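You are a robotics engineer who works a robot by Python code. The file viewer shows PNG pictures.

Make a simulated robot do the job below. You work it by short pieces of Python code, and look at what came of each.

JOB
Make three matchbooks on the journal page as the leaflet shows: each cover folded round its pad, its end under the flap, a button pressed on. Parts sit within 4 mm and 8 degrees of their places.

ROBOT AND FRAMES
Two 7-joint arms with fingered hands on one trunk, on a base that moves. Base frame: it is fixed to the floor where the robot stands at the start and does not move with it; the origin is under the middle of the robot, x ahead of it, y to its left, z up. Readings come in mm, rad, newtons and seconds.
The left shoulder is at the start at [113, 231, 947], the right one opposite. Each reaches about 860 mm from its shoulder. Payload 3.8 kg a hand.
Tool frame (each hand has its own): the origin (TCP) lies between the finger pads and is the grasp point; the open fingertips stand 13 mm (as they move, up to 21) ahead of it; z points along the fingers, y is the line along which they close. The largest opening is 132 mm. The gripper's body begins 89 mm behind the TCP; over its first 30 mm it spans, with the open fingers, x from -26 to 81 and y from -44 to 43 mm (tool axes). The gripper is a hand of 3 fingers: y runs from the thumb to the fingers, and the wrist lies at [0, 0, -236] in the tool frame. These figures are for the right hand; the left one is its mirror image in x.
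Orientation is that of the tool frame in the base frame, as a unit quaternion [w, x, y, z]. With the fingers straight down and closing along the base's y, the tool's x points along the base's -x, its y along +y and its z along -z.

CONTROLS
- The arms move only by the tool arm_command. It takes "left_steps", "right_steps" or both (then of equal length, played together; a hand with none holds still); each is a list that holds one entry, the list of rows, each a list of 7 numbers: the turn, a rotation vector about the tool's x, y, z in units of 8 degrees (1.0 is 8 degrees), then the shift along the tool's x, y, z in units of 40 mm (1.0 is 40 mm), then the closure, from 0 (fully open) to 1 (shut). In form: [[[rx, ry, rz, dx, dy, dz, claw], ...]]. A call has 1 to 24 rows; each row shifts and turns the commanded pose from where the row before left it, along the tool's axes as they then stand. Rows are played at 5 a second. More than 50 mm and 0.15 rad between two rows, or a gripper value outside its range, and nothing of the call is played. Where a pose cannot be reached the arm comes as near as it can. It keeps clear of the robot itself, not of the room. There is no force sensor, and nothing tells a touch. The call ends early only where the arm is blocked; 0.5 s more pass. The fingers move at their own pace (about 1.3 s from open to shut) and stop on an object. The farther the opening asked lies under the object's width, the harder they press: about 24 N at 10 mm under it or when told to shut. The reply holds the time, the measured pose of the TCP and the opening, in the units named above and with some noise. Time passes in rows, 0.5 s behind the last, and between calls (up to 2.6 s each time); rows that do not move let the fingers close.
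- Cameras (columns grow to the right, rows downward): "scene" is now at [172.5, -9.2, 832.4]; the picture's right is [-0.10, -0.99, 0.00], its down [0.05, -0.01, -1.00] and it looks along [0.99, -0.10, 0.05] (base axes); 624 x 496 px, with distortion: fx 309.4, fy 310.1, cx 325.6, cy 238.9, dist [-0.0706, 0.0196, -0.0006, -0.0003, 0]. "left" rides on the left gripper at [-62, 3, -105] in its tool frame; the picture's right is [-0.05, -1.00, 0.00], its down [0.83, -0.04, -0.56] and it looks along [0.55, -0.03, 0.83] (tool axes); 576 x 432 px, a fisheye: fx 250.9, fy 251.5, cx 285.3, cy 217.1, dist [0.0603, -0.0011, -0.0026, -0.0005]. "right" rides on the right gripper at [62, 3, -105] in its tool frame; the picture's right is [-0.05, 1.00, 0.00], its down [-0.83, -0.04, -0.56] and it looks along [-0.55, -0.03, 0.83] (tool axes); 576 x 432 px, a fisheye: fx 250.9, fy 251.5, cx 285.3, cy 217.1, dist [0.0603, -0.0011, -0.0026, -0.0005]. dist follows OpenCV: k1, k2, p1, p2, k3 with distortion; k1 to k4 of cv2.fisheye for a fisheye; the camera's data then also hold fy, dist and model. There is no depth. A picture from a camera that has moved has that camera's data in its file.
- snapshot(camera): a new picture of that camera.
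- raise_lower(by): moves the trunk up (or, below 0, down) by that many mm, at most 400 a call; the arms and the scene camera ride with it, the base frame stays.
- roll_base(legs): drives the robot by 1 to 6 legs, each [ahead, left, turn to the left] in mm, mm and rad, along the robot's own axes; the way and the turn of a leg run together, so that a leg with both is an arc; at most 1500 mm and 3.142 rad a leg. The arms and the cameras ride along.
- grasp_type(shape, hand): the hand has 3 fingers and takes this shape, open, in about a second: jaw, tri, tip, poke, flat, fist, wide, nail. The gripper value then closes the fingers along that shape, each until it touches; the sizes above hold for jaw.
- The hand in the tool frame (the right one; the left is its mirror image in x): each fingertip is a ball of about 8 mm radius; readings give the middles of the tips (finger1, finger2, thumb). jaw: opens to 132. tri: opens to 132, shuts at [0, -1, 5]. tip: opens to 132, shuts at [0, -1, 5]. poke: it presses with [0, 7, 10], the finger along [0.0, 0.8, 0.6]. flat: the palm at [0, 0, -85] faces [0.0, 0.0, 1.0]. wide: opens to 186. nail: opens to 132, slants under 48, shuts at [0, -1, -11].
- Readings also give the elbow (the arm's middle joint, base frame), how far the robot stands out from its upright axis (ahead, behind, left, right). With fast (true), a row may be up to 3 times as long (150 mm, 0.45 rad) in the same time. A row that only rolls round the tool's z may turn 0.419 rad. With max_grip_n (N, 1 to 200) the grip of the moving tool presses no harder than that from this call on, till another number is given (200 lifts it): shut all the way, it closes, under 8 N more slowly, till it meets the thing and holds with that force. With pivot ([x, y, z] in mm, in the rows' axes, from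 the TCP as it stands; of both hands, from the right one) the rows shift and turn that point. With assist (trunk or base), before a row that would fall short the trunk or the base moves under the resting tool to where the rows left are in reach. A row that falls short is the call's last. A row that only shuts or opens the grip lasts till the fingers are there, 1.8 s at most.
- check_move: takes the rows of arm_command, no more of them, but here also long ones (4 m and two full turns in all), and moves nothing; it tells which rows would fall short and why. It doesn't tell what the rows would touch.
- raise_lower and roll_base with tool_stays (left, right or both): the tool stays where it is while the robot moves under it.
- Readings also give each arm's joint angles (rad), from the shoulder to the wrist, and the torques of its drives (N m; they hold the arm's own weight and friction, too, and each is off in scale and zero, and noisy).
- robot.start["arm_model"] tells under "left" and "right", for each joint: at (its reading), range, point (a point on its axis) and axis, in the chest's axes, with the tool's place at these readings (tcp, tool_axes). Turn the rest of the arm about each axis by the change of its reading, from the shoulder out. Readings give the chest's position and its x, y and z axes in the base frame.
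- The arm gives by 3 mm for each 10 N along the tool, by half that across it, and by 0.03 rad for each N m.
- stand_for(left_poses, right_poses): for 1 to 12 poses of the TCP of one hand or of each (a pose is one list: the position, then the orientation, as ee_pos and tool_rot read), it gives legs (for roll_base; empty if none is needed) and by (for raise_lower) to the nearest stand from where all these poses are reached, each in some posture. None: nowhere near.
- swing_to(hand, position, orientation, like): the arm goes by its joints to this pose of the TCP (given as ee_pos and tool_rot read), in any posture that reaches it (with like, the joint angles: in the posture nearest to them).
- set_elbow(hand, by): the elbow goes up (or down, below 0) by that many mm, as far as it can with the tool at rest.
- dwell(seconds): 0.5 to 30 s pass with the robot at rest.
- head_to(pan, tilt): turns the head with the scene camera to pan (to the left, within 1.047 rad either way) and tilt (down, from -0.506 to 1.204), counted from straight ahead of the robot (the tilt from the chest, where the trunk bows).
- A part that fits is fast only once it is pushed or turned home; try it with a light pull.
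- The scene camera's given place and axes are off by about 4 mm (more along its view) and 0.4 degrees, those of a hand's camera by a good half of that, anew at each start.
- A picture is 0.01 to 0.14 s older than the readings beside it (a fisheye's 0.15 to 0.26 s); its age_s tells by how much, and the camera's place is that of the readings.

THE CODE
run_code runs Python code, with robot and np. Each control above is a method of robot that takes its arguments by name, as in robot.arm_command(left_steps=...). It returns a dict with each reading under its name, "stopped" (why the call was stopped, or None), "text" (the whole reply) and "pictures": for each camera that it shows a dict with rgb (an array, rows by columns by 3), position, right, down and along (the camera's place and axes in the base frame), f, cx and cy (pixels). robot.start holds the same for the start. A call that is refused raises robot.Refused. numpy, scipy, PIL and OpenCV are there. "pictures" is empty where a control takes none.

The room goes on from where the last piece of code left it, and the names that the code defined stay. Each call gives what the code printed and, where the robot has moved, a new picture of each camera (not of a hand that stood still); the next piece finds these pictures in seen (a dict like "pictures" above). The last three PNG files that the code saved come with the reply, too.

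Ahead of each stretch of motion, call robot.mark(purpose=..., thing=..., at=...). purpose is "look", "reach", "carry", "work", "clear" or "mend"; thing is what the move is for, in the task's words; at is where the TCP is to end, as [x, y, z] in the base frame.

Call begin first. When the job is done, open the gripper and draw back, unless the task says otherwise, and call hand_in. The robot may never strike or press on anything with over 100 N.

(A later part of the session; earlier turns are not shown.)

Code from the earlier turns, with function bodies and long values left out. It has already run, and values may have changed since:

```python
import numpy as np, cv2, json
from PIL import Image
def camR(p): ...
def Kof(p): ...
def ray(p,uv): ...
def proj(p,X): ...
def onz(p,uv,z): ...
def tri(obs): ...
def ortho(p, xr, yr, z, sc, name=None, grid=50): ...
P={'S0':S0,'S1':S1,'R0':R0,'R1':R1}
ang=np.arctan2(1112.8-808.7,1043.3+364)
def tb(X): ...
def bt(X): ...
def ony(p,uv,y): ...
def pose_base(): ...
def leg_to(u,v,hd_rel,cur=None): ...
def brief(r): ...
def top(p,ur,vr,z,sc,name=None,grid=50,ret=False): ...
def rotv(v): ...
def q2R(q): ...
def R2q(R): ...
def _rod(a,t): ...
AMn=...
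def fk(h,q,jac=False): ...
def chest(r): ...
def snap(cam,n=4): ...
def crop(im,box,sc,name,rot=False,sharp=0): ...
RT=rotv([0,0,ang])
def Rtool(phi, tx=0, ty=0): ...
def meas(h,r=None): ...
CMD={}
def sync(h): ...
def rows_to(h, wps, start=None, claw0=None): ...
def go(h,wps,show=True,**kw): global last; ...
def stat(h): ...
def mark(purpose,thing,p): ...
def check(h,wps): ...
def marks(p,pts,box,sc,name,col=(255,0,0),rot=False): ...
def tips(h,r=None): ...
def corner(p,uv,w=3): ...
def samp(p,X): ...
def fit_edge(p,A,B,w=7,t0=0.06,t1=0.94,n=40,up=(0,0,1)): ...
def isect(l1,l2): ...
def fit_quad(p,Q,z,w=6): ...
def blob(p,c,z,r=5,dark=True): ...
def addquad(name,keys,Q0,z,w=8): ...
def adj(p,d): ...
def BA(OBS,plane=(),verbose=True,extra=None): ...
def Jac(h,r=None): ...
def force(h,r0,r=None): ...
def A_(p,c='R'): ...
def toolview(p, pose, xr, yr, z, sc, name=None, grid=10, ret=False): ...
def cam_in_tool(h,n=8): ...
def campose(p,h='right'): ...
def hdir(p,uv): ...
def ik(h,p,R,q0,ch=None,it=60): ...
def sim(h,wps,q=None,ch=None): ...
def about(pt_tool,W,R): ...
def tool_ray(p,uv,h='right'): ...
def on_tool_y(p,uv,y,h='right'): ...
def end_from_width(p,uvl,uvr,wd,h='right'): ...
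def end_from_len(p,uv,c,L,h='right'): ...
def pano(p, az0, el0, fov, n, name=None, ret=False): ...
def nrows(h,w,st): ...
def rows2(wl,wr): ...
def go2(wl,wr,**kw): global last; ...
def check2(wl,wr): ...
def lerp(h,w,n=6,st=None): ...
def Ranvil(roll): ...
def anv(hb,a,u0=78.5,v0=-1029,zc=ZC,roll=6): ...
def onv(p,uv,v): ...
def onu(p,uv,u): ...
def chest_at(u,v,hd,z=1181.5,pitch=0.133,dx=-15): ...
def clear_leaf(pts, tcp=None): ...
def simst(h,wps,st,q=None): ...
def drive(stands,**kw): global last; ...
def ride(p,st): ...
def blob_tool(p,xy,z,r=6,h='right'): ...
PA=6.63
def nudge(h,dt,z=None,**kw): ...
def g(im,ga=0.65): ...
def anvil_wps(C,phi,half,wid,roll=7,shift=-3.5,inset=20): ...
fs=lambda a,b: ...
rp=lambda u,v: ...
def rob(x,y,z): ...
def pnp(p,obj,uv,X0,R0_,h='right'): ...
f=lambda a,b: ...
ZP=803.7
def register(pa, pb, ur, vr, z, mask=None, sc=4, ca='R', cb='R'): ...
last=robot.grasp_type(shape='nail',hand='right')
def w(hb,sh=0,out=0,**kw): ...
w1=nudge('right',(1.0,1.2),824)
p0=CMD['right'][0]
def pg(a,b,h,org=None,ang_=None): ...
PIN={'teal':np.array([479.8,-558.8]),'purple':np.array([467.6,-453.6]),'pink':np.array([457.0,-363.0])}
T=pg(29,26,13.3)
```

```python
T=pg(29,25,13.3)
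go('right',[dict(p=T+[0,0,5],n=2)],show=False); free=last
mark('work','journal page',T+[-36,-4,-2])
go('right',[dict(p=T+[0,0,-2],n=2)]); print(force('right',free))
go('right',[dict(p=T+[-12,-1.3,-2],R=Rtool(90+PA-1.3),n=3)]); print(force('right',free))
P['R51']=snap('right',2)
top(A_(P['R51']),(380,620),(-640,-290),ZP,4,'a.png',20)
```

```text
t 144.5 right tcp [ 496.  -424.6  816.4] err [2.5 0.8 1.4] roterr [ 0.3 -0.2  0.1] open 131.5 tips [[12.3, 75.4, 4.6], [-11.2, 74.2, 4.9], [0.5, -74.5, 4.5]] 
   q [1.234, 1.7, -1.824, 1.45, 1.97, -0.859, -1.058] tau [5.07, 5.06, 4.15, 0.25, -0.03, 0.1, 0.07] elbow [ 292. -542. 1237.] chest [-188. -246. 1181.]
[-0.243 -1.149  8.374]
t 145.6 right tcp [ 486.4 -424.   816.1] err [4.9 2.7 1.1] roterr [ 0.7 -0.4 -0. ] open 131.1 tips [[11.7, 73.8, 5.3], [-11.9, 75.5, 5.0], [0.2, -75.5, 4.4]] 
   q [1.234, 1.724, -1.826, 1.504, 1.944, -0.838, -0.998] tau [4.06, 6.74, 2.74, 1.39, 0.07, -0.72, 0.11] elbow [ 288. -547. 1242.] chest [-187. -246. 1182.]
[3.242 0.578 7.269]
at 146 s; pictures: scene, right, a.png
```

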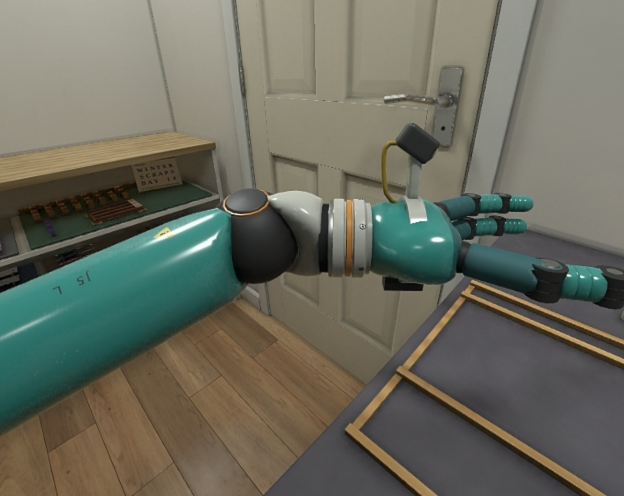

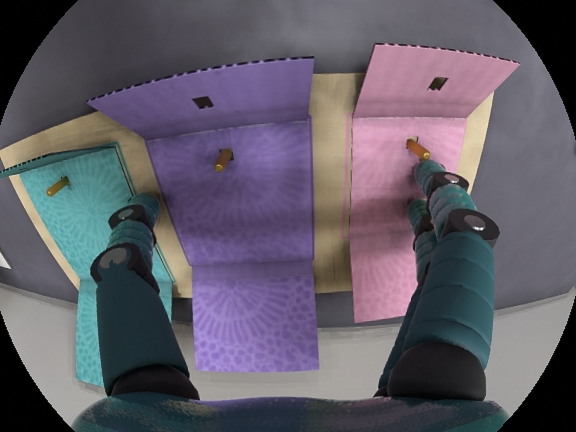

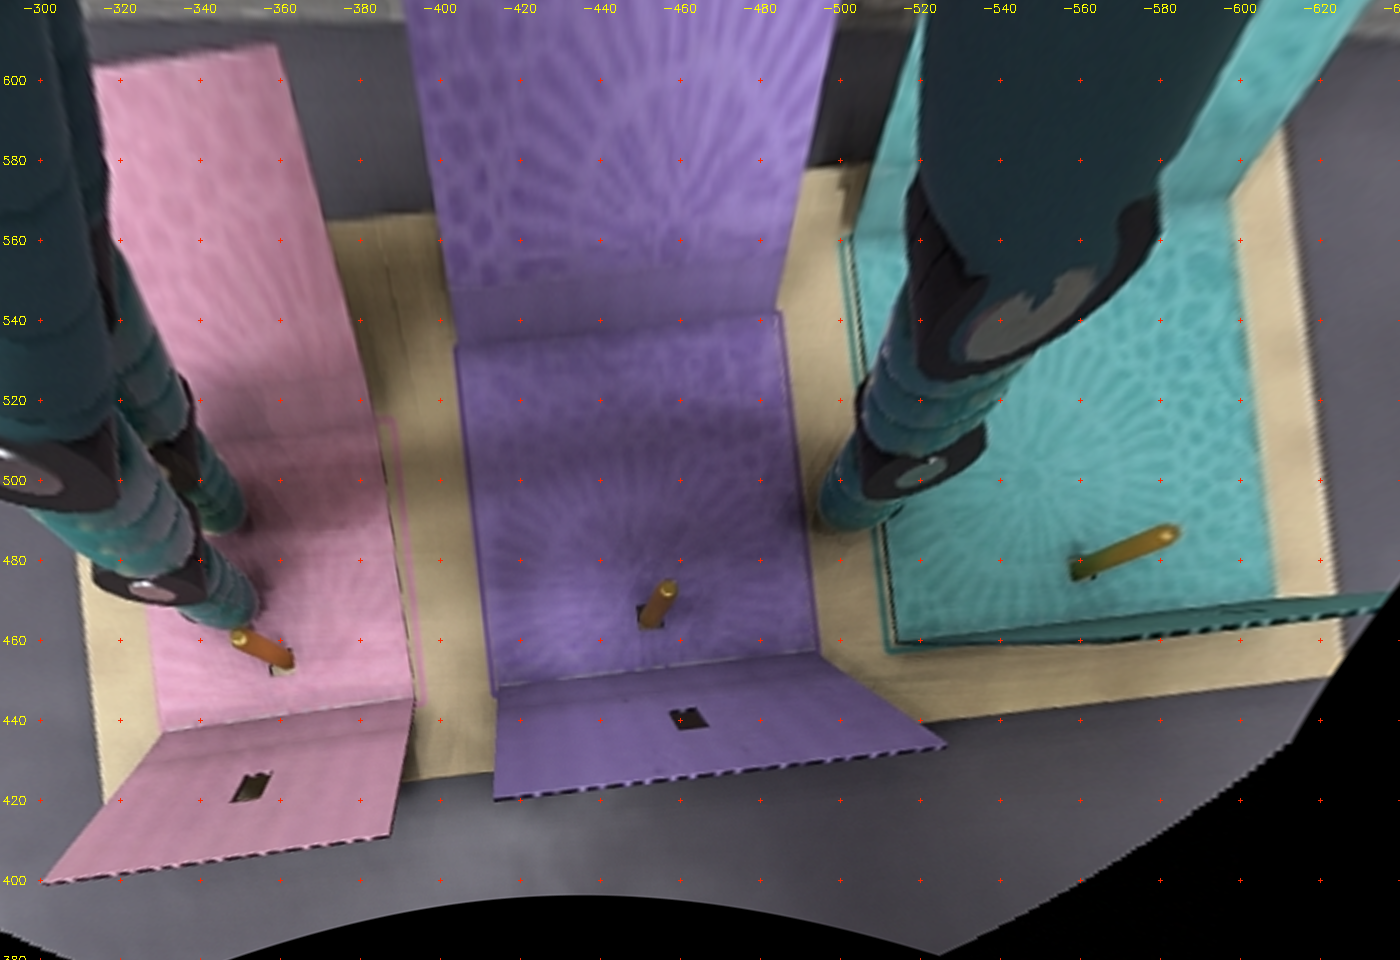

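```python
def ball_pose(W,R,ball): return np.array(W,float)-R@np.array(ball,float)
TH=np.array([0.2,-75,4.5]); Rk=Rtool(90+PA,tx=-15)
p0=CMD['right'][0]
mark('reach','journal page',ball_pose(pg(12,-105.7,12.5),Rk,TH))
go('right',[dict(p=p0+[8,0,14],n=2),dict(p=ball_pose(pg(22,-105.7,26),Rk,TH),R=Rk,n=3),dict(p=ball_pose(pg(15,-105.7,13),Rk,TH),n=2)]); free=last
P['R52']=snap('right',2)
marks(A_(P['R52']),[tips('right')[2],np.r_[PIN['teal'],ZP+13],np.r_[PIN['teal'],ZP]],(60,110,240,280),6,'a.png')
print(tips('right'))
```

```text
t 147.4 right tcp [ 487.2 -485.3  839.4] err [ 0.5  0.8 -1.1] roterr [0.3 0.  0.2] open 131.9 tips [[12.5, 74.6, 6.9], [-11.9, 74.2, 5.9], [0.9, -74.9, 3.7]] 
   q [1.045, 1.841, -1.791, 1.337, 2.564, -0.84, -1.688] tau [5.25, 10.68, 4.69, -0.77, -0.06, -0.05, 0.15] elbow [ 263. -580. 1252.] chest [-186. -246. 1182.]
[[ 465.971 -413.49   852.396]
 [ 490.274 -411.219  853.255]
 [ 494.826 -556.126  816.099]]
at 147 s; pictures: scene, right, a.png
```

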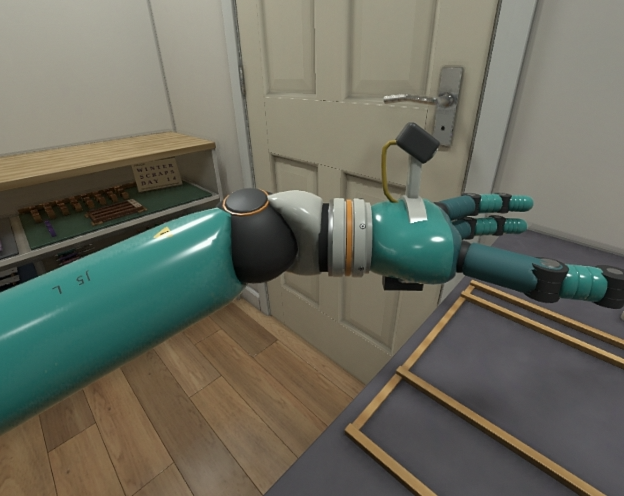

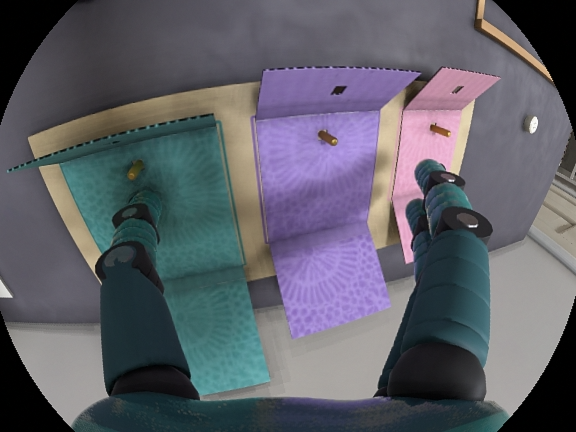

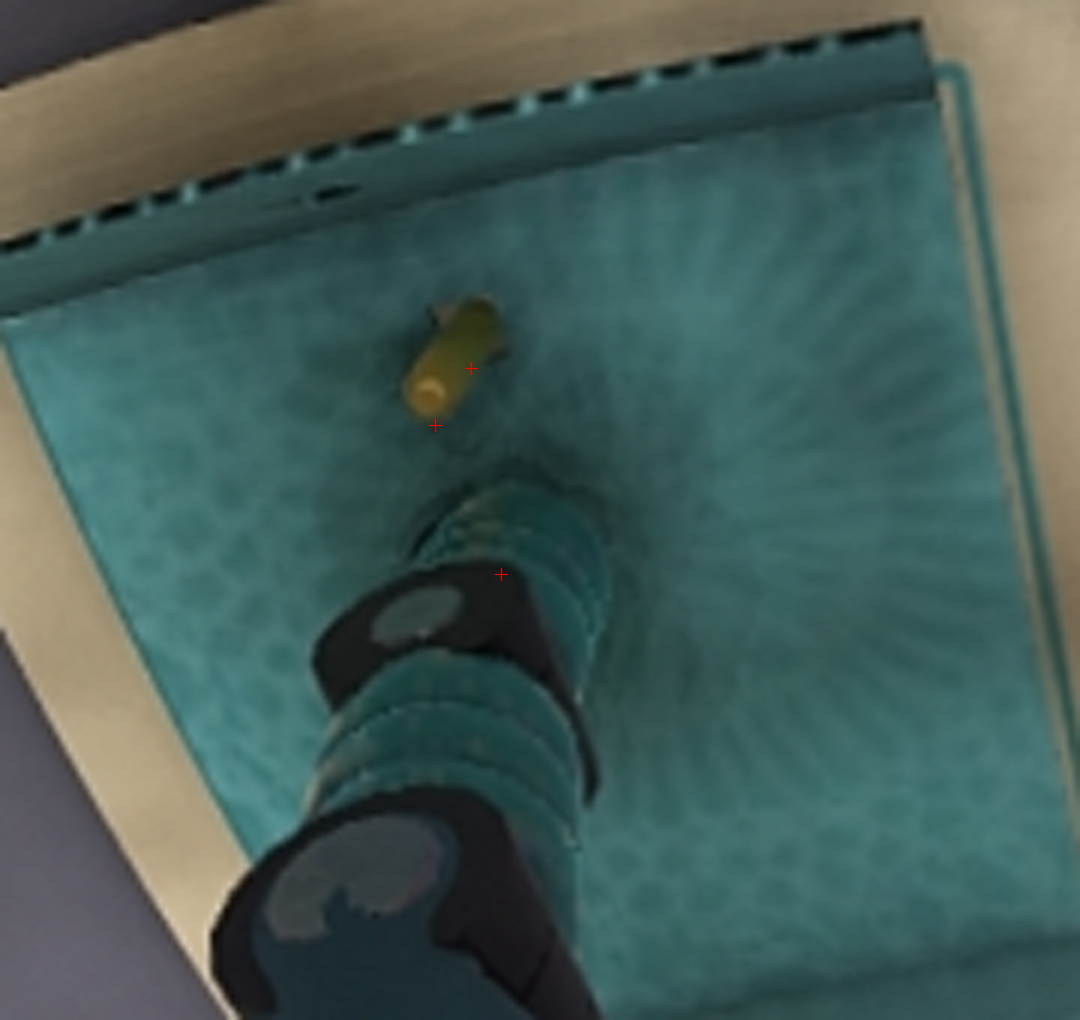

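```python
mark('work','journal page',CMD['right'][0]+[-47,-3,0])
p0=CMD['right'][0]
go('right',[dict(p=p0+[-5,-3,0],n=1),dict(p=p0+[-12,-3.5,0],n=3)]); print(force('right',free))
P['R53']=snap('right',2)
A=top(A_(P['R52']),(400,600),(-650,-420),ZP,3.5,None,20,True); B=top(A_(P['R53']),(400,600),(-650,-420),ZP,3.5,None,20,True)
Image.fromarray(np.hstack([A,B])).save('a.png')
```

```text
t 148.6 right tcp [ 477.  -487.3  839.6] err [ 2.4  2.2 -0.9] roterr [ 0.4 -0.1  0.3] open 131.9 tips [[12.5, 74.6, 6.9], [-11.9, 74.2, 5.9], [0.9, -74.9, 3.7]] 
   q [1.037, 1.873, -1.792, 1.393, 2.552, -0.812, -1.682] tau [4.05, 10.43, 4.36, -0.86, 0.06, -0.33, 0.15] elbow [ 255. -586. 1257.] chest [-186. -246. 1182.]
[ 1.081  0.219 -0.373]
at 149 s; pictures: scene, right, a.png
```

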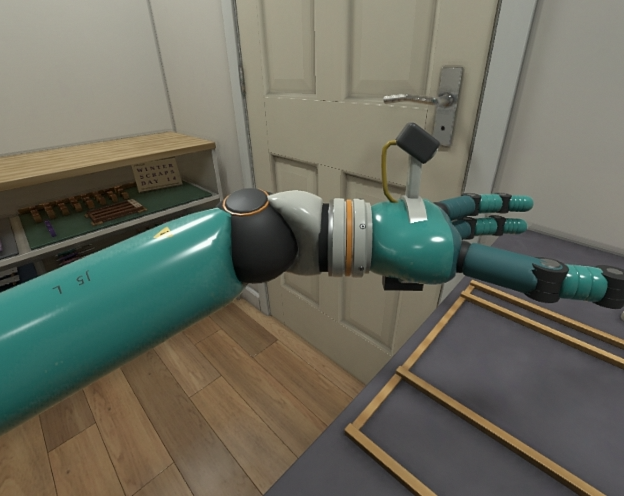

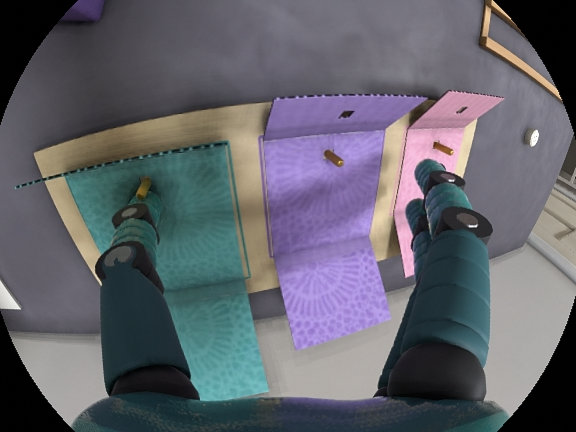

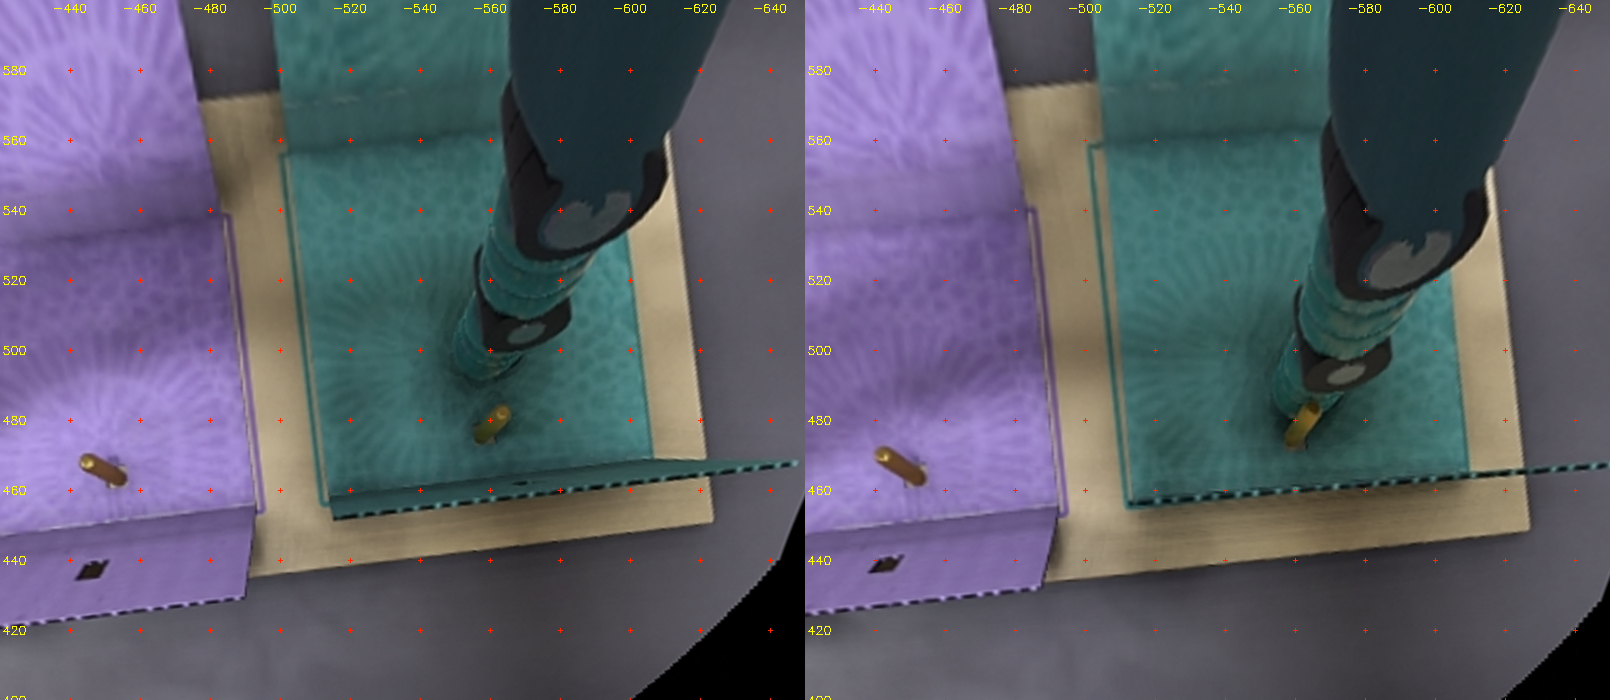

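```python
p0=CMD['right'][0]
go('right',[dict(p=p0+[-8,-0.5,0],n=3)]); print(force('right',free))
P['R54']=snap('right',2)
B=top(A_(P['R54']),(380,600),(-650,-290),ZP,3.5,'a.png',20,True)
```

```text
t 149.7 right tcp [ 468.7 -488.2  839.1] err [ 2.   1.8 -1.4] roterr [0.3 0.  0.3] open 130.9 tips [[12.5, 74.6, 6.9], [-11.9, 74.2, 5.9], [0.9, -74.9, 3.7]] 
   q [1.031, 1.892, -1.794, 1.433, 2.545, -0.792, -1.676] tau [4.25, 10.04, 4.23, -1.02, 0.04, -0.3, 0.22] elbow [ 251. -589. 1262.] chest [-186. -246. 1182.]
[0.873 0.256 0.113]
at 150 s; pictures: scene, right, a.png
```

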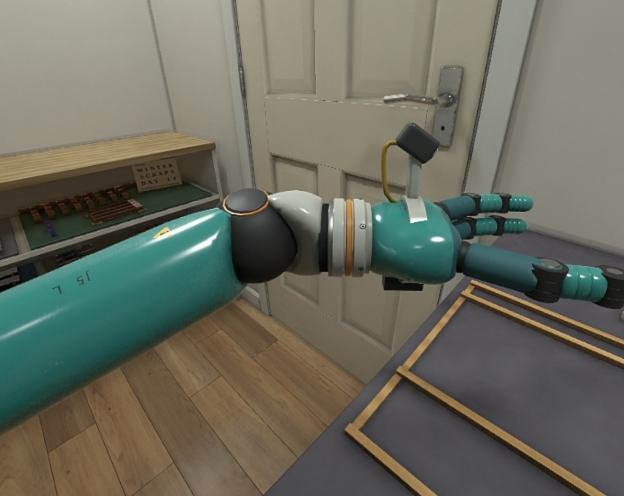

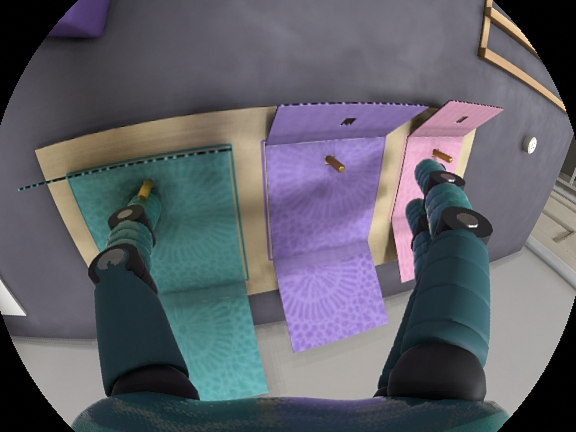

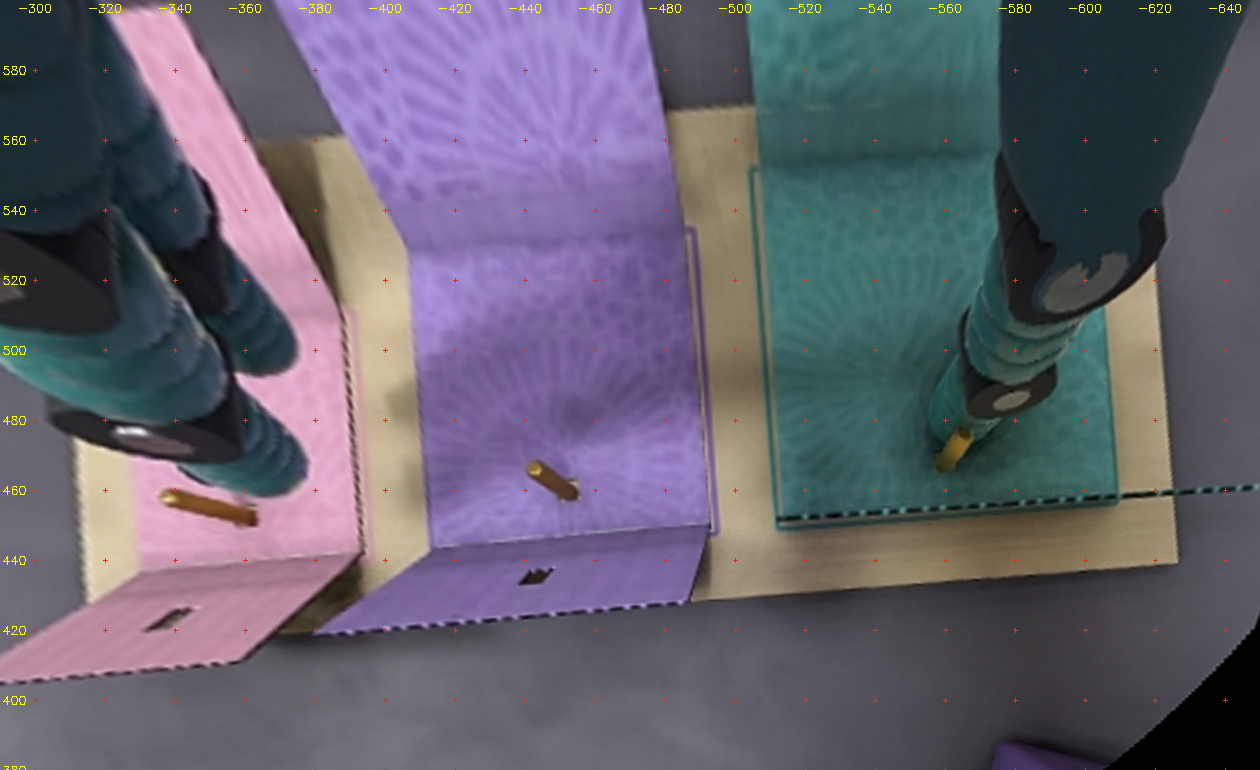

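```python
import inspect
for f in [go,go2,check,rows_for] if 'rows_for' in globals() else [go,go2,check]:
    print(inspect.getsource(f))
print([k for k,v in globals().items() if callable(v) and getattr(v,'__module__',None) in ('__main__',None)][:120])
P['r0']=snap('right'); P['s0']=snap('scene'); P['l0']=snap('left')
Image.fromarray(g(P['r0']['rgb'])).resize((1152,864),Image.LANCZOS).save('a.png')
Image.fromarray(g(P['s0']['rgb'])).resize((1248,992),Image.LANCZOS).save('b.png')
Image.fromarray(g(P['l0']['rgb'])).resize((1152,864),Image.LANCZOS).save('c.png')
stat('right'); print(tips('right'))
```

```text
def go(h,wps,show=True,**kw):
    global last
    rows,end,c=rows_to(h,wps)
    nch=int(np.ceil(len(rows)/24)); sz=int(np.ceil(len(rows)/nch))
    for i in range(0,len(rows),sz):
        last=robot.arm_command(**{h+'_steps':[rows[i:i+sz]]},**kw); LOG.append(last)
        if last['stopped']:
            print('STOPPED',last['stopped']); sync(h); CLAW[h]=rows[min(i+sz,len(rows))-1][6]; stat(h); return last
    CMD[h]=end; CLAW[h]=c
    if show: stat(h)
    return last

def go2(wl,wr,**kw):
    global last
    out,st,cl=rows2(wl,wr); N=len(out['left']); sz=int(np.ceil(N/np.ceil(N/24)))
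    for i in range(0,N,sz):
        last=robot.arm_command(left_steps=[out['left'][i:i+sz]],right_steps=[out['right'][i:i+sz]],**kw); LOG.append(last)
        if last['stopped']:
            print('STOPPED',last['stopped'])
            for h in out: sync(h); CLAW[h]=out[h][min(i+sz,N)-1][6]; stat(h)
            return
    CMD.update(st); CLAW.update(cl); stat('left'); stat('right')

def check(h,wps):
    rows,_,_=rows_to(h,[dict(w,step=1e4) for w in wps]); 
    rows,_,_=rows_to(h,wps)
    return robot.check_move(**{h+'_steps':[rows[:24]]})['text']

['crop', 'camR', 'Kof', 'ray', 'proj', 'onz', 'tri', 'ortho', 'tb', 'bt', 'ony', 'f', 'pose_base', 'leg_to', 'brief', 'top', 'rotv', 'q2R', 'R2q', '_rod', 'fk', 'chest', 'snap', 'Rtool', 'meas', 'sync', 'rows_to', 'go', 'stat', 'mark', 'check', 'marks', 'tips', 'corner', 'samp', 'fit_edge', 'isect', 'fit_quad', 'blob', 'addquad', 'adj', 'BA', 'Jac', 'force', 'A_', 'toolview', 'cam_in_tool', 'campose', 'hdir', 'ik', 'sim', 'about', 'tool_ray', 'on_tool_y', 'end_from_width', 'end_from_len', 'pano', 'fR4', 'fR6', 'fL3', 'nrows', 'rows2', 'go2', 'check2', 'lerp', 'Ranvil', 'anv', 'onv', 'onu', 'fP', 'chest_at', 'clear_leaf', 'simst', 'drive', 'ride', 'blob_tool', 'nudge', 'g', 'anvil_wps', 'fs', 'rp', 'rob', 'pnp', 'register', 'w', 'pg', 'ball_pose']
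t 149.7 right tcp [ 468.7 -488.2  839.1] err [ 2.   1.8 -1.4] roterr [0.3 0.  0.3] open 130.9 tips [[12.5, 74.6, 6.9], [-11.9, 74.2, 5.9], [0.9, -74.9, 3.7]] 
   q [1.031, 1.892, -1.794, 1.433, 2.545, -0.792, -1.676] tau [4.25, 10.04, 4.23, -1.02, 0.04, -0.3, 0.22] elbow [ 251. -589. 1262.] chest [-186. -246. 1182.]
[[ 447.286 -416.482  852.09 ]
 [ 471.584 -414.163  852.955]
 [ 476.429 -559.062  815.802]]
at 150 s; pictures: a.png, b.png, c.png
```

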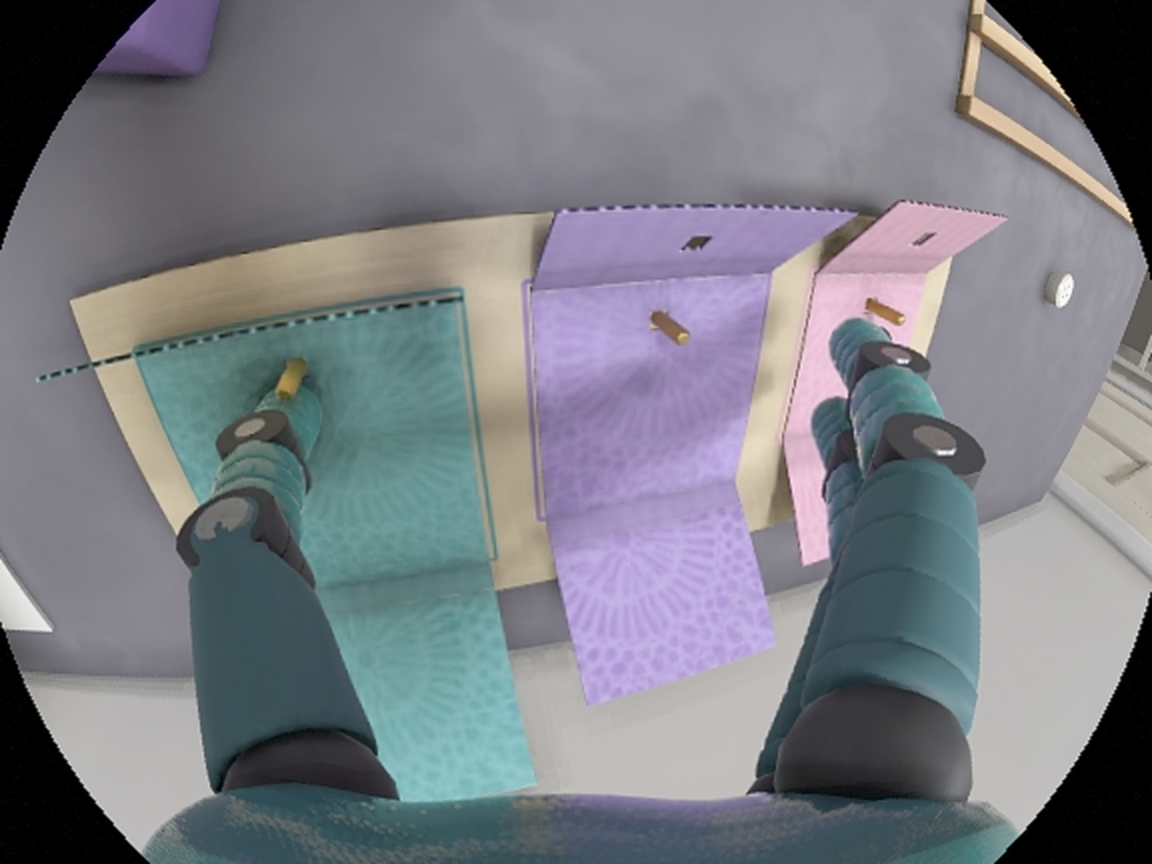

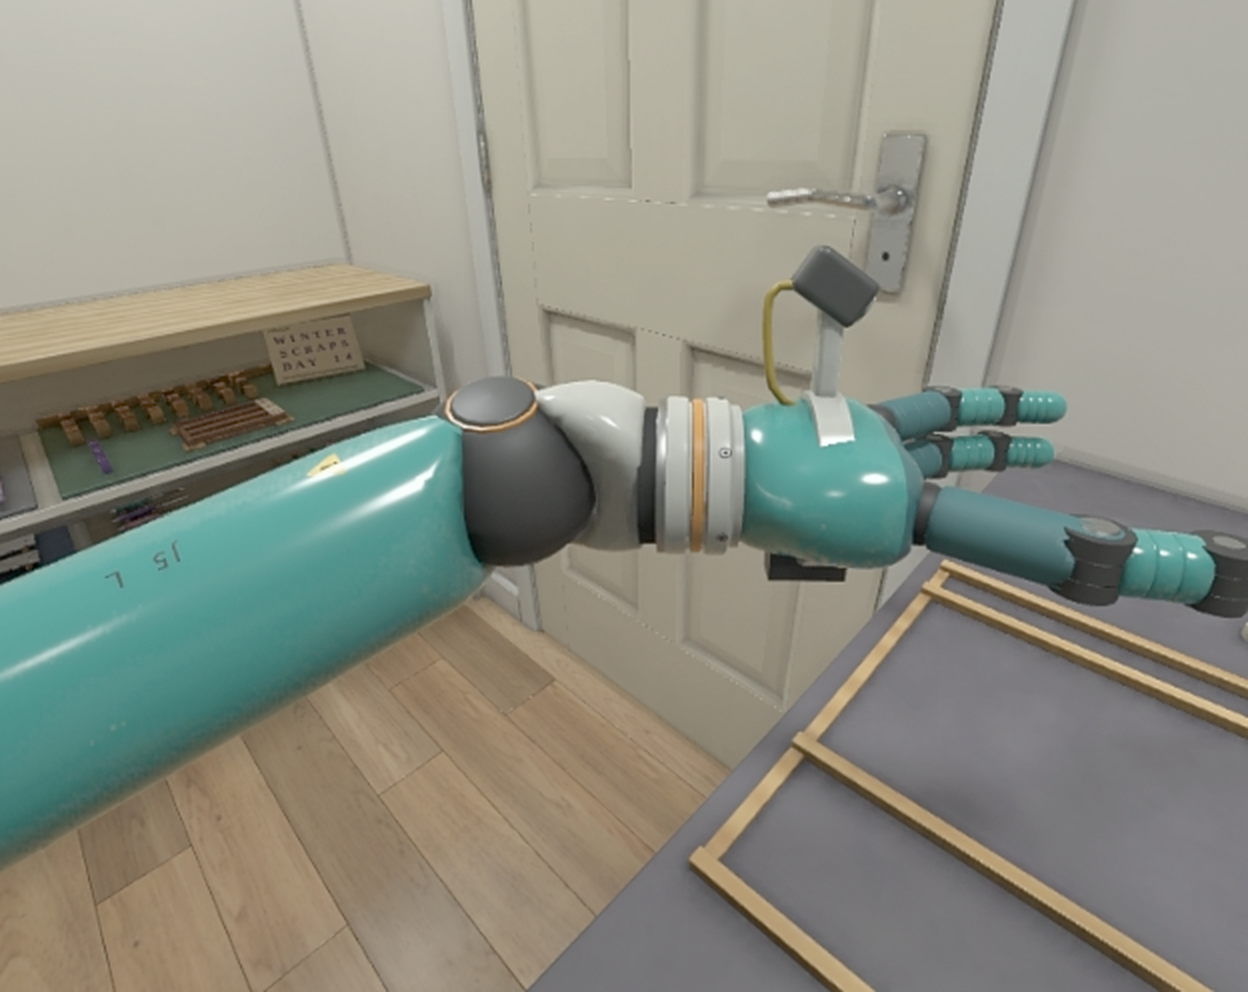

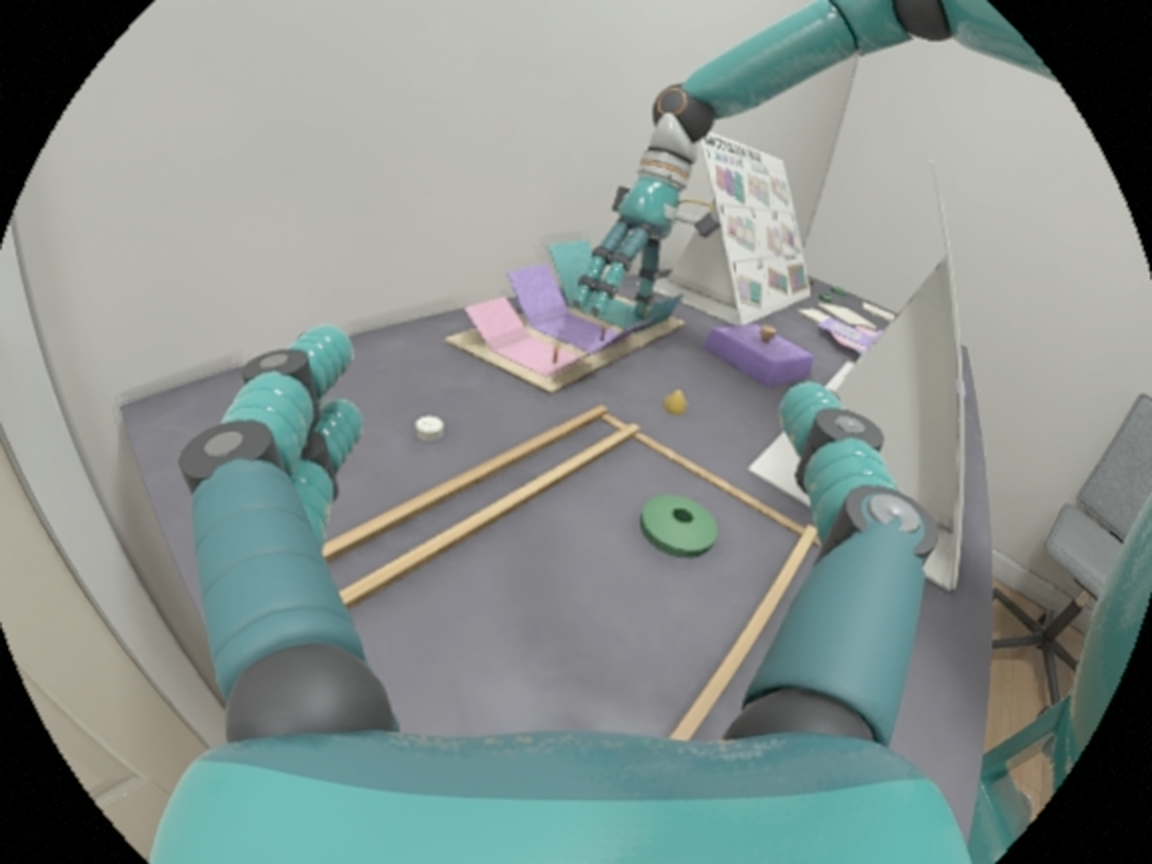

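```python
pc=A_(P['r0'],'R')
T=tips('right')
top(pc,(420,520),(-620,-520),815.8,8,'a.png',grid=10)
marks(pc,[T[2]],(100,150,200,250),8,'b.png')
print(campose(P['r0']), CMD['right'])
for nm,uv in dict(teal=(298/2,364/2),purple=(657/2,317/2),pink=(870/2,304/2)).items():
    print(nm,tb(onz(pc,np.array(uv)-0.25,ZP+0.6)).round(1))
for nm,uv in dict(teal=(286/2,390/2),purple=(684/2,338/2),pink=(901/2,319/2)).items():
    print(nm,tb(onz(pc,np.array(uv)-0.25,ZP+17.5)).round(1))
```

```text
(array([ 467.634, -489.063,  839.349]), array([[-0.993, -0.111, -0.031],
       [-0.115,  0.959,  0.26 ],
       [ 0.   ,  0.262, -0.965]])) (array([ 466.672, -490.035,  840.458]), array([[-0.993, -0.112, -0.03 ],
       [-0.115,  0.959,  0.257],
       [ 0.   ,  0.259, -0.966]]))
teal [ 466.9 -559.2  804.3]
purple [ 458.9 -453.2  804.3]
pink [ 452.  -361.3  804.3]
teal [ 466.5 -558.8  821.2]
purple [ 459.2 -452.4  821.2]
pink [ 451.7 -362.   821.2]
at 150 s; pictures: a.png, b.png
```

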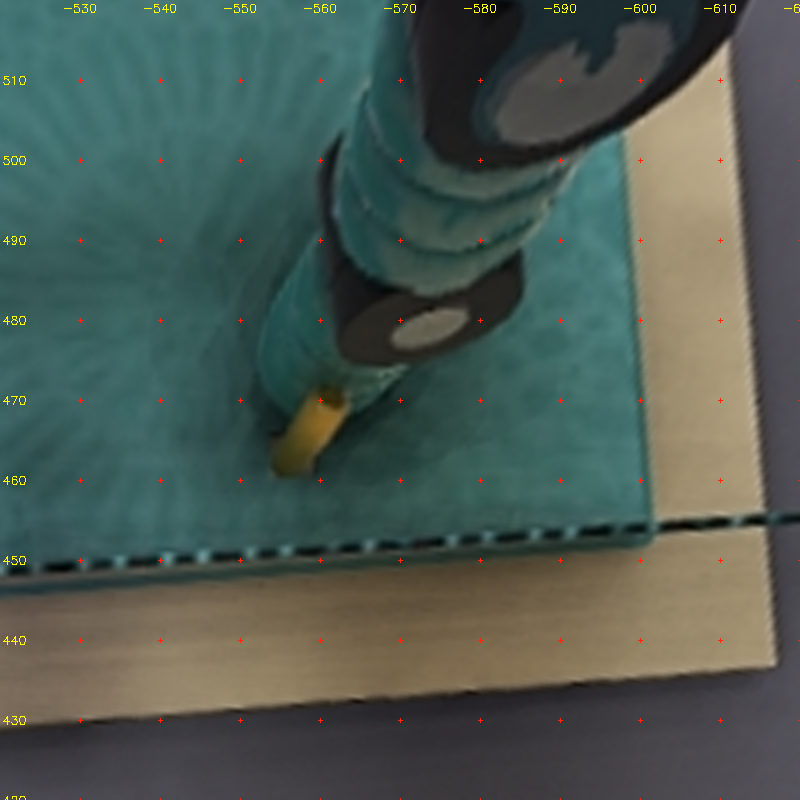

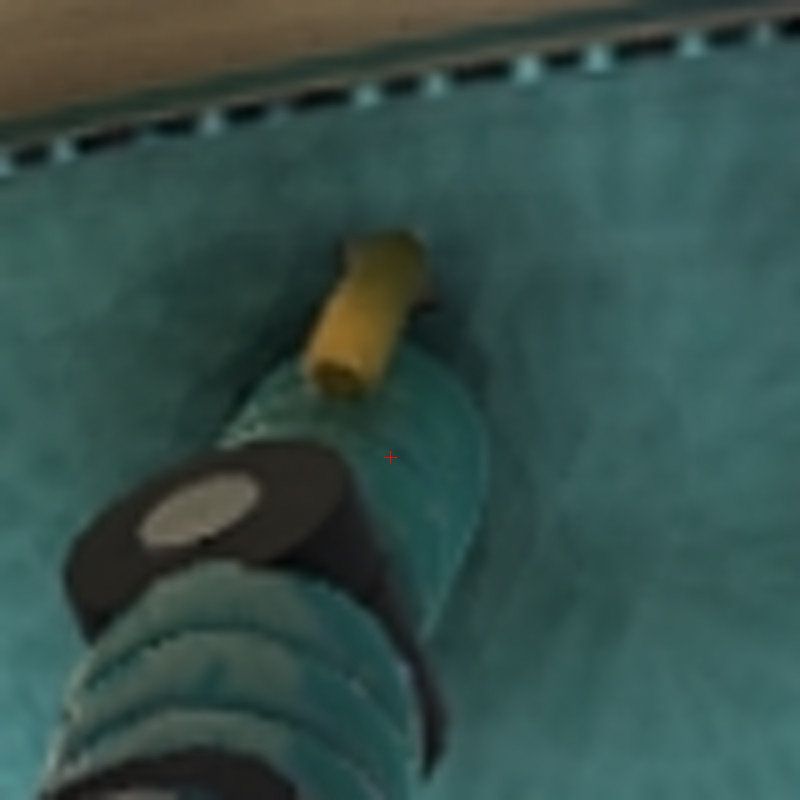

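```python
p,R=CMD['right']
mark('work','journal page',p+[-26,3,0])
go('right',[dict(p=p+[-5,2.5,0],n=1),dict(p=p+[-26,3,0],n=5)])
P['r1']=snap('right',3); pc=A_(P['r1'],'R')
top(pc,(360,640),(-660,-280),ZP,3,'a.png',grid=20)
print(tips('right'))
```

```text
t 151.3 right tcp [ 442.8 -487.3  838.8] err [ 2.1 -0.3 -1.7] roterr [ 0.3  0.1 -0. ] open 132.1 tips [[12.5, 74.6, 6.9], [-11.9, 74.2, 5.9], [0.9, -74.9, 3.7]] 
   q [1.019, 1.955, -1.794, 1.566, 2.499, -0.726, -1.628] tau [2.9, 10.17, 4.35, -0.5, -0.03, -0.22, 0.2] elbow [ 240. -597. 1276.] chest [-186. -246. 1182.]
[[ 421.845 -415.459  851.79 ]
 [ 446.158 -413.29   852.635]
 [ 450.075 -558.224  815.512]]
at 151 s; pictures: scene, right, a.png
```

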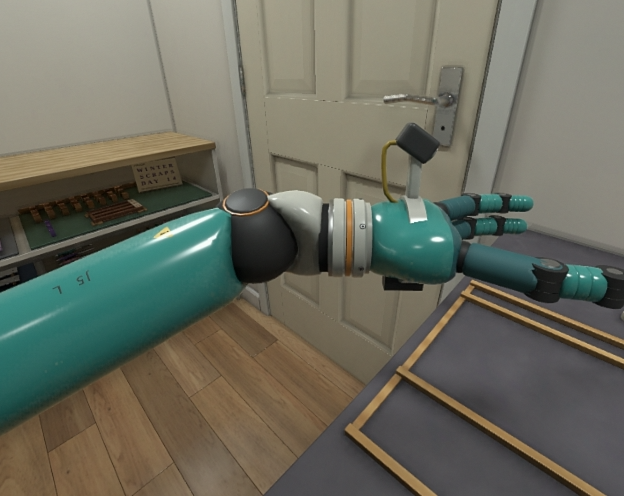

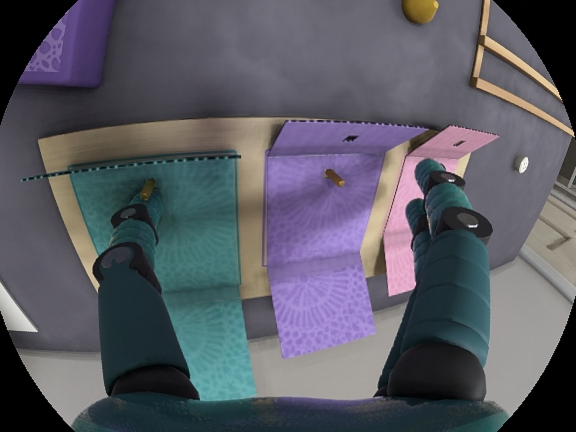

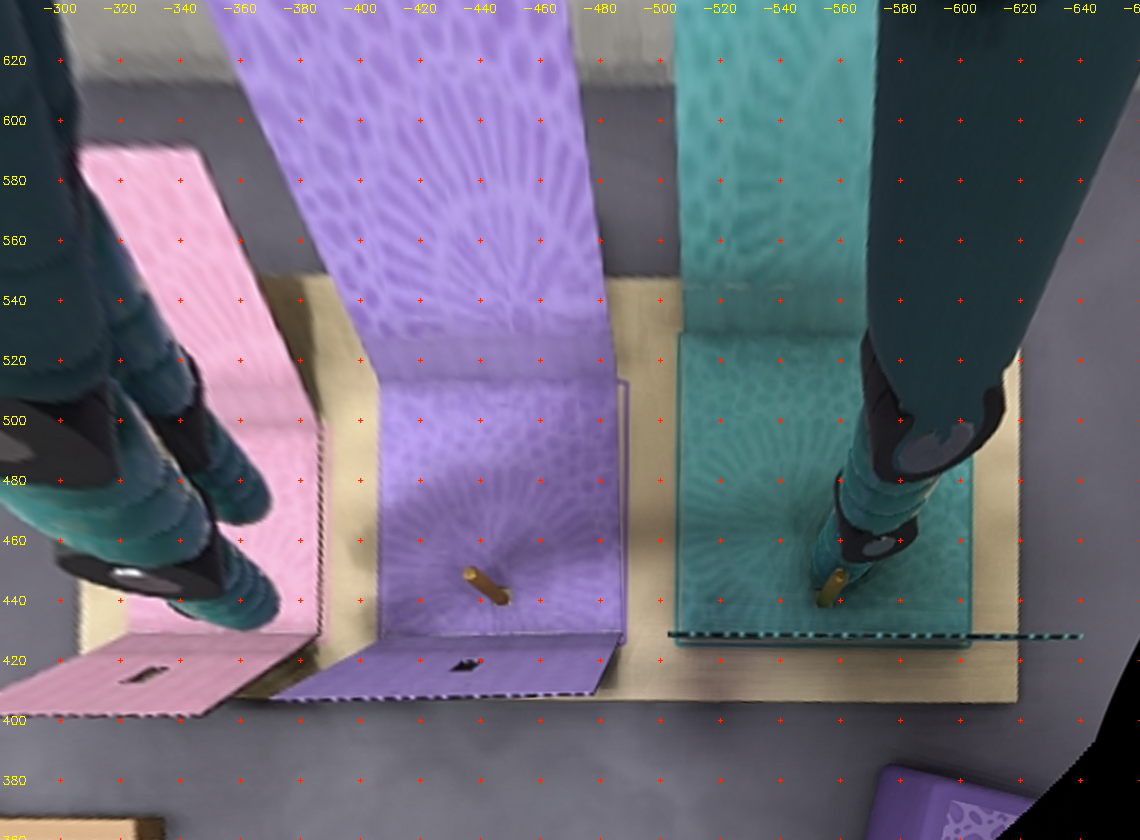

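```python
print(AMn['left']['rg'].round(2).tolist()); print(AMn['right']['rg'].round(2).tolist())
print(list(P.keys()))
stat('left')
b=pose_base(); print(tb(b[:2]),np.degrees(b[2]-ang))
print(last['text'])
```

```text
[[-1.15, 2.97], [-0.4, 2.57], [-2.57, 2.57], [0.03, 2.51], [-2.86, 2.86], [-2.01, 2.01], [-3.0, 3.0]]
[[-1.15, 2.97], [-0.4, 2.57], [-2.57, 2.57], [0.03, 2.51], [-2.86, 2.86], [-2.01, 2.01], [-3.0, 3.0]]
['S0', 'S1', 'R0', 'R1', 'L0', 'L1', 'R2', 'L2', 'S2', 'S3', 'R3', 'L3', 'R4', 'S4', 'N50', 'N62', 'N78', 'N98', 'S5', 'R5', 'R6', 'S6', 'R7', 'S7', 'R8', 'S8', 'R9', 'R10', 'S10', 'L11', 'S11', 'R11', 'L12', 'R12', 'L13', 'R13', 'L14', 'R14', 'R15', 'R16', 'L16', 'R17', 'R18', 'R19', 'R20', 'R21', 'R22', 'R23', 'R24', 'R25', 'R26', 'R27', 'R28', 'R29', 'L30', 'L31', 'R31', 'S31', 'S32', 'R32', 'R33', 'S33', 'R34', 'S34', 'R35', 'R36', 'R37', 'R38', 'R39', 'R40', 'R41', 'R42', 'L43', 'L44', 'R44', 'L45', 'R45', 'R46', 'R47', 'R48', 'R49', 'R50', 'R51', 'R52', 'R53', 'R54', 'r0', 's0', 'l0', 'r1']
t 151.3 left tcp [241.1 -94.9 953.7] err [ 0.4 -1.5 -0.3] roterr [-0.1  0.1  0. ] open 118.2 tips [[-11.8, 67.1, 6.6], [12.2, 68.1, 5.0], [0.6, -68.9, 4.6]] 
   q [0.764, 0.244, -0.768, 1.478, -1.131, 0.735, -2.796] tau [12.07, 0.11, 4.78, 4.84, 0.62, -0.25, -0.08] elbow [-208.  115.  934.] chest [-186. -246. 1182.]
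[-177.914 -232.467] 45.503424568809756
time: 151.3
left_ee_pos: [1064.4, 322.2, 953.7]
left_tool_rot: [0.655, 0.19, 0.681, -0.267]
left_opening: 118.2
left_shape: jaw
left_fingertips: [[-11.8, 67.1, 6.6], [12.2, 68.1, 5.0], [0.6, -68.9, 4.6]]
left_joint angles: [0.764, 0.244, -0.768, 1.478, -1.131, 0.735, -2.796]
left_joint torques: [12.07, 0.11, 4.78, 4.84, 0.62, -0.25, -0.08]
left_elbow: [581.5, 432.2, 933.7]
right_ee_pos: [1344.4, -18.8, 838.8]
right_tool_rot: [-0.022, -0.162, 0.978, 0.131]
right_opening: 132.1
right_shape: nail
right_fingertips: [[12.5, 74.6, 6.9], [-11.9, 74.2, 5.9], [0.9, -74.9, 3.7]]
right_joint angles: [1.019, 1.955, -1.794, 1.566, 2.499, -0.726, -1.628]
right_joint torques: [2.9, 10.17, 4.35, -0.5, -0.03, -0.22, 0.2]
right_elbow: [1169.4, -168.7, 1275.6]
right joints allow a turn about the tool's z of: [4.538, -1.396]
trunk travel left (down, up): [-479.0, 3.0]
robot x, y, heading: [683.9, 99.2, 1.007]
stands out: [473.0, 280.0, 342.0, 723.0]
chest position: [678.5, 84.2, 1182.2]
chest axes: [[0.5308, 0.8366, -0.1356], [-0.8444, 0.5358, 0.0], [0.0727, 0.1144, 0.9908]]
head pan, tilt: [-0.052, 0.499]
at 151 s; pictures: none, as the robot has not moved
```

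```python
# which pictures show the pads best
for k,p in P.items():
    c=tb(p['position'])
    if c[1]<-750: print(k,c.round(0),(RT.T@p['along']).round(2))
qL=np.array([1.0,1.6,-1.6,1.4,2.3,-0.7,-1.5])
print('left small pad');
for q7 in(-2.5,0,2.5):
    q0=qL.copy(); q0[6]=q7
    simst('left',[dict(p=[328,-970,1120],R=Rtool(-13)),dict(p=[328,-970,900],R=Rtool(-13)),dict(p=[328,-970,814],R=Rtool(-13))],(-200,-1130,0),q0)
print('left place pink')
simst('left',[dict(p=[463,-355,1120],R=Rtool(-90)),dict(p=[463,-355,900],R=Rtool(-90)),dict(p=[463,-355,816],R=Rtool(-90))],(-150,-450,-20),qL)
print('right')
simst('right',[dict(p=[242,-1293,1120],R=Rtool(100)),dict(p=[242,-1293,814],R=Rtool(100))],(-200,-1130,0))
simst('right',[dict(p=[471,-447,1120],R=Rtool(90)),dict(p=[471,-447,816],R=Rtool(90))],(-150,-400,20))
```

```text
S3 [-121. -927. 1067.] [ 0.87 -0.09 -0.48]
R3 [  110. -1101.  1398.] [ 0.55 -0.03 -0.83]
R4 [    6. -1086.   996.] [ 0.38  0.4  -0.83]
S4 [-121. -927. 1067.] [ 0.87 -0.09 -0.48]
N50 [    6. -1086.   996.] [ 0.38  0.4  -0.83]
N62 [    6. -1086.   996.] [ 0.38  0.4  -0.83]
N78 [    6. -1086.   996.] [ 0.38  0.4  -0.83]
N98 [    6. -1086.   996.] [ 0.38  0.4  -0.83]
S5 [-121. -927. 1067.] [ 0.87 -0.09 -0.48]
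R5 [    6. -1086.   996.] [ 0.38  0.4  -0.83]
R6 [  181. -1155.   942.] [-0.41  0.38 -0.83]
S6 [-121. -927. 1067.] [ 0.87 -0.09 -0.48]
R7 [  181. -1154.   939.] [-0.4   0.38 -0.83]
S7 [-121. -927. 1067.] [ 0.87 -0.09 -0.48]
R8 [  103. -1130.   965.] [ 0.1  -0.05 -0.99]
S8 [-121. -927. 1066.] [ 0.87 -0.09 -0.48]
R9 [   46. -1078.   952.] [ 0.45 -0.35 -0.82]
R10 [  111. -1155.  1024.] [ 0.04 -0.   -1.  ]
S10 [-121. -927. 1066.] [ 0.87 -0.09 -0.48]
L11 [  81. -837. 1149.] [ 0.03 -0.83 -0.56]
S11 [-125. -945. 1113.] [ 0.96 -0.29 -0.  ]
R11 [   18. -1056.  1239.] [ 0.55 -0.03 -0.83]
L12 [  79. -925. 1206.] [ 0.03 -0.83 -0.56]
R12 [   16. -1055.  1238.] [ 0.56 -0.03 -0.83]
L13 [  78. -842. 1182.] [ 0.03 -0.83 -0.56]
R13 [   16. -1055.  1238.] [ 0.56 -0.03 -0.83]
left small pad
[ 328 -970 1120] q [ 2.    0.91 -1.53  1.3   1.97 -1.63  0.57] e 0.0 elbow [ 101. -777. 1328.] wrist [ 328. -970. 1356.] sh [-173. -896. 1204.] leaf 273
[ 328 -970  900] q [ 1.68  0.83 -1.66  1.42  1.76 -1.24  0.65] e 0.1 elbow [ 125. -770. 1228.] wrist [ 328. -970. 1136.] sh [-172. -894. 1198.] leaf 142
[ 328 -970  814] q [ 1.55  0.74 -1.7   1.32  1.69 -1.11  0.64] e 0.1 elbow [ 132. -784. 1178.] wrist [ 328. -970. 1050.] sh [-172. -893. 1195.] leaf 94
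[ 328 -970 1120] q [ 1.94  0.91 -1.43  1.3   1.91 -1.68  0.59] e 0.0 elbow [ 106. -774. 1315.] wrist [ 328. -970. 1356.] sh [-173. -895. 1203.] leaf 263
[ 328 -970  900] q [ 1.62  0.84 -1.56  1.42  1.7  -1.3   0.66] e 0.1 elbow [ 124. -765. 1213.] wrist [ 328. -970. 1136.] sh [-172. -893. 1196.] leaf 132
[ 328 -970  814] q [ 1.5   0.75 -1.61  1.32  1.62 -1.17  0.65] e 0.1 elbow [ 129. -778. 1165.] wrist [ 328. -970. 1050.] sh [-173. -893. 1194.] leaf 84
[ 328 -970 1120] q [ 1.85  0.89 -1.27  1.3   1.81 -1.76  0.61] e 0.0 elbow [ 113. -772. 1293.] wrist [ 328. -970. 1356.] sh [-172. -895. 1201.] leaf 242
[ 328 -970  900] q [ 1.52  0.83 -1.4   1.42  1.59 -1.39  0.67] e 0.0 elbow [ 122. -759. 1188.] wrist [ 328. -970. 1136.] sh [-173. -893. 1195.] leaf 115
[ 328 -970  814] q [ 1.41  0.74 -1.45  1.32  1.51 -1.27  0.65] e 0.1 elbow [ 123. -772. 1142.] wrist [ 328. -970. 1050.] sh [-173. -892. 1192.] leaf 70
left place pink
[ 463 -355 1120] q [ 1.89  1.12 -1.47  1.22  1.88 -1.7  -0.72] e 0.0 elbow [ 249. -152. 1309.] wrist [ 463. -355. 1356.] sh [ -44. -239. 1202.] leaf 266
[ 463 -355  900] q [ 1.55  1.06 -1.57  1.34  1.74 -1.28 -0.65] e 0.1 elbow [ 266. -144. 1216.] wrist [ 463. -355. 1136.] sh [ -43. -237. 1195.] leaf 228
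[ 463 -355  816] q [ 1.43  0.96 -1.6   1.24  1.69 -1.15 -0.67] e 0.1 elbow [ 270. -159. 1171.] wrist [ 463. -355. 1052.] sh [ -43. -236. 1193.] leaf 201
right
[  242 -1293  1120] q [ 1.02  1.48 -1.79  1.57  2.86 -0.71 -2.53] e 431.7 elbow [  -53. -1669.  1173.] wrist [  120. -1650.   930.] sh [ -177. -1370.  1186.] leaf 654
[  242 -1293   814] q [ 1.89  0.76 -2.24  1.73  1.83 -0.7  -0.63] e 0.1 elbow [  129. -1459.  1272.] wrist [  242. -1293.  1050.] sh [ -173. -1365.  1202.] leaf 513
[ 471 -447 1120] q [ 1.77  0.94 -1.19  1.08  1.69 -1.83 -0.68] e 0.2 elbow [ 268. -652. 1277.] wrist [ 471. -447. 1356.] sh [ -43. -612. 1199.] leaf 188
[ 471 -447  816] q [ 1.32  0.81 -1.31  1.11  1.5  -1.32 -0.66] e 0.0 elbow [ 271. -656. 1129.] wrist [ 471. -447. 1052.] sh [ -44. -615. 1191.] leaf 76
at 151 s; pictures: none, as the robot has not moved
```

```python
top(A_(P['R3'],'R'),(100,450),(-1400,-850),808,2,'a.png',grid=50)
top(A_(P['R11'],'R'),(200,420),(-1100,-860),808,4,'b.png',grid=20)
Image.fromarray(g(P['S4']['rgb'])).resize((1248,992),Image.LANCZOS).save('c.png')
```

```text
at 151 s; pictures: a.png, b.png, c.png
```

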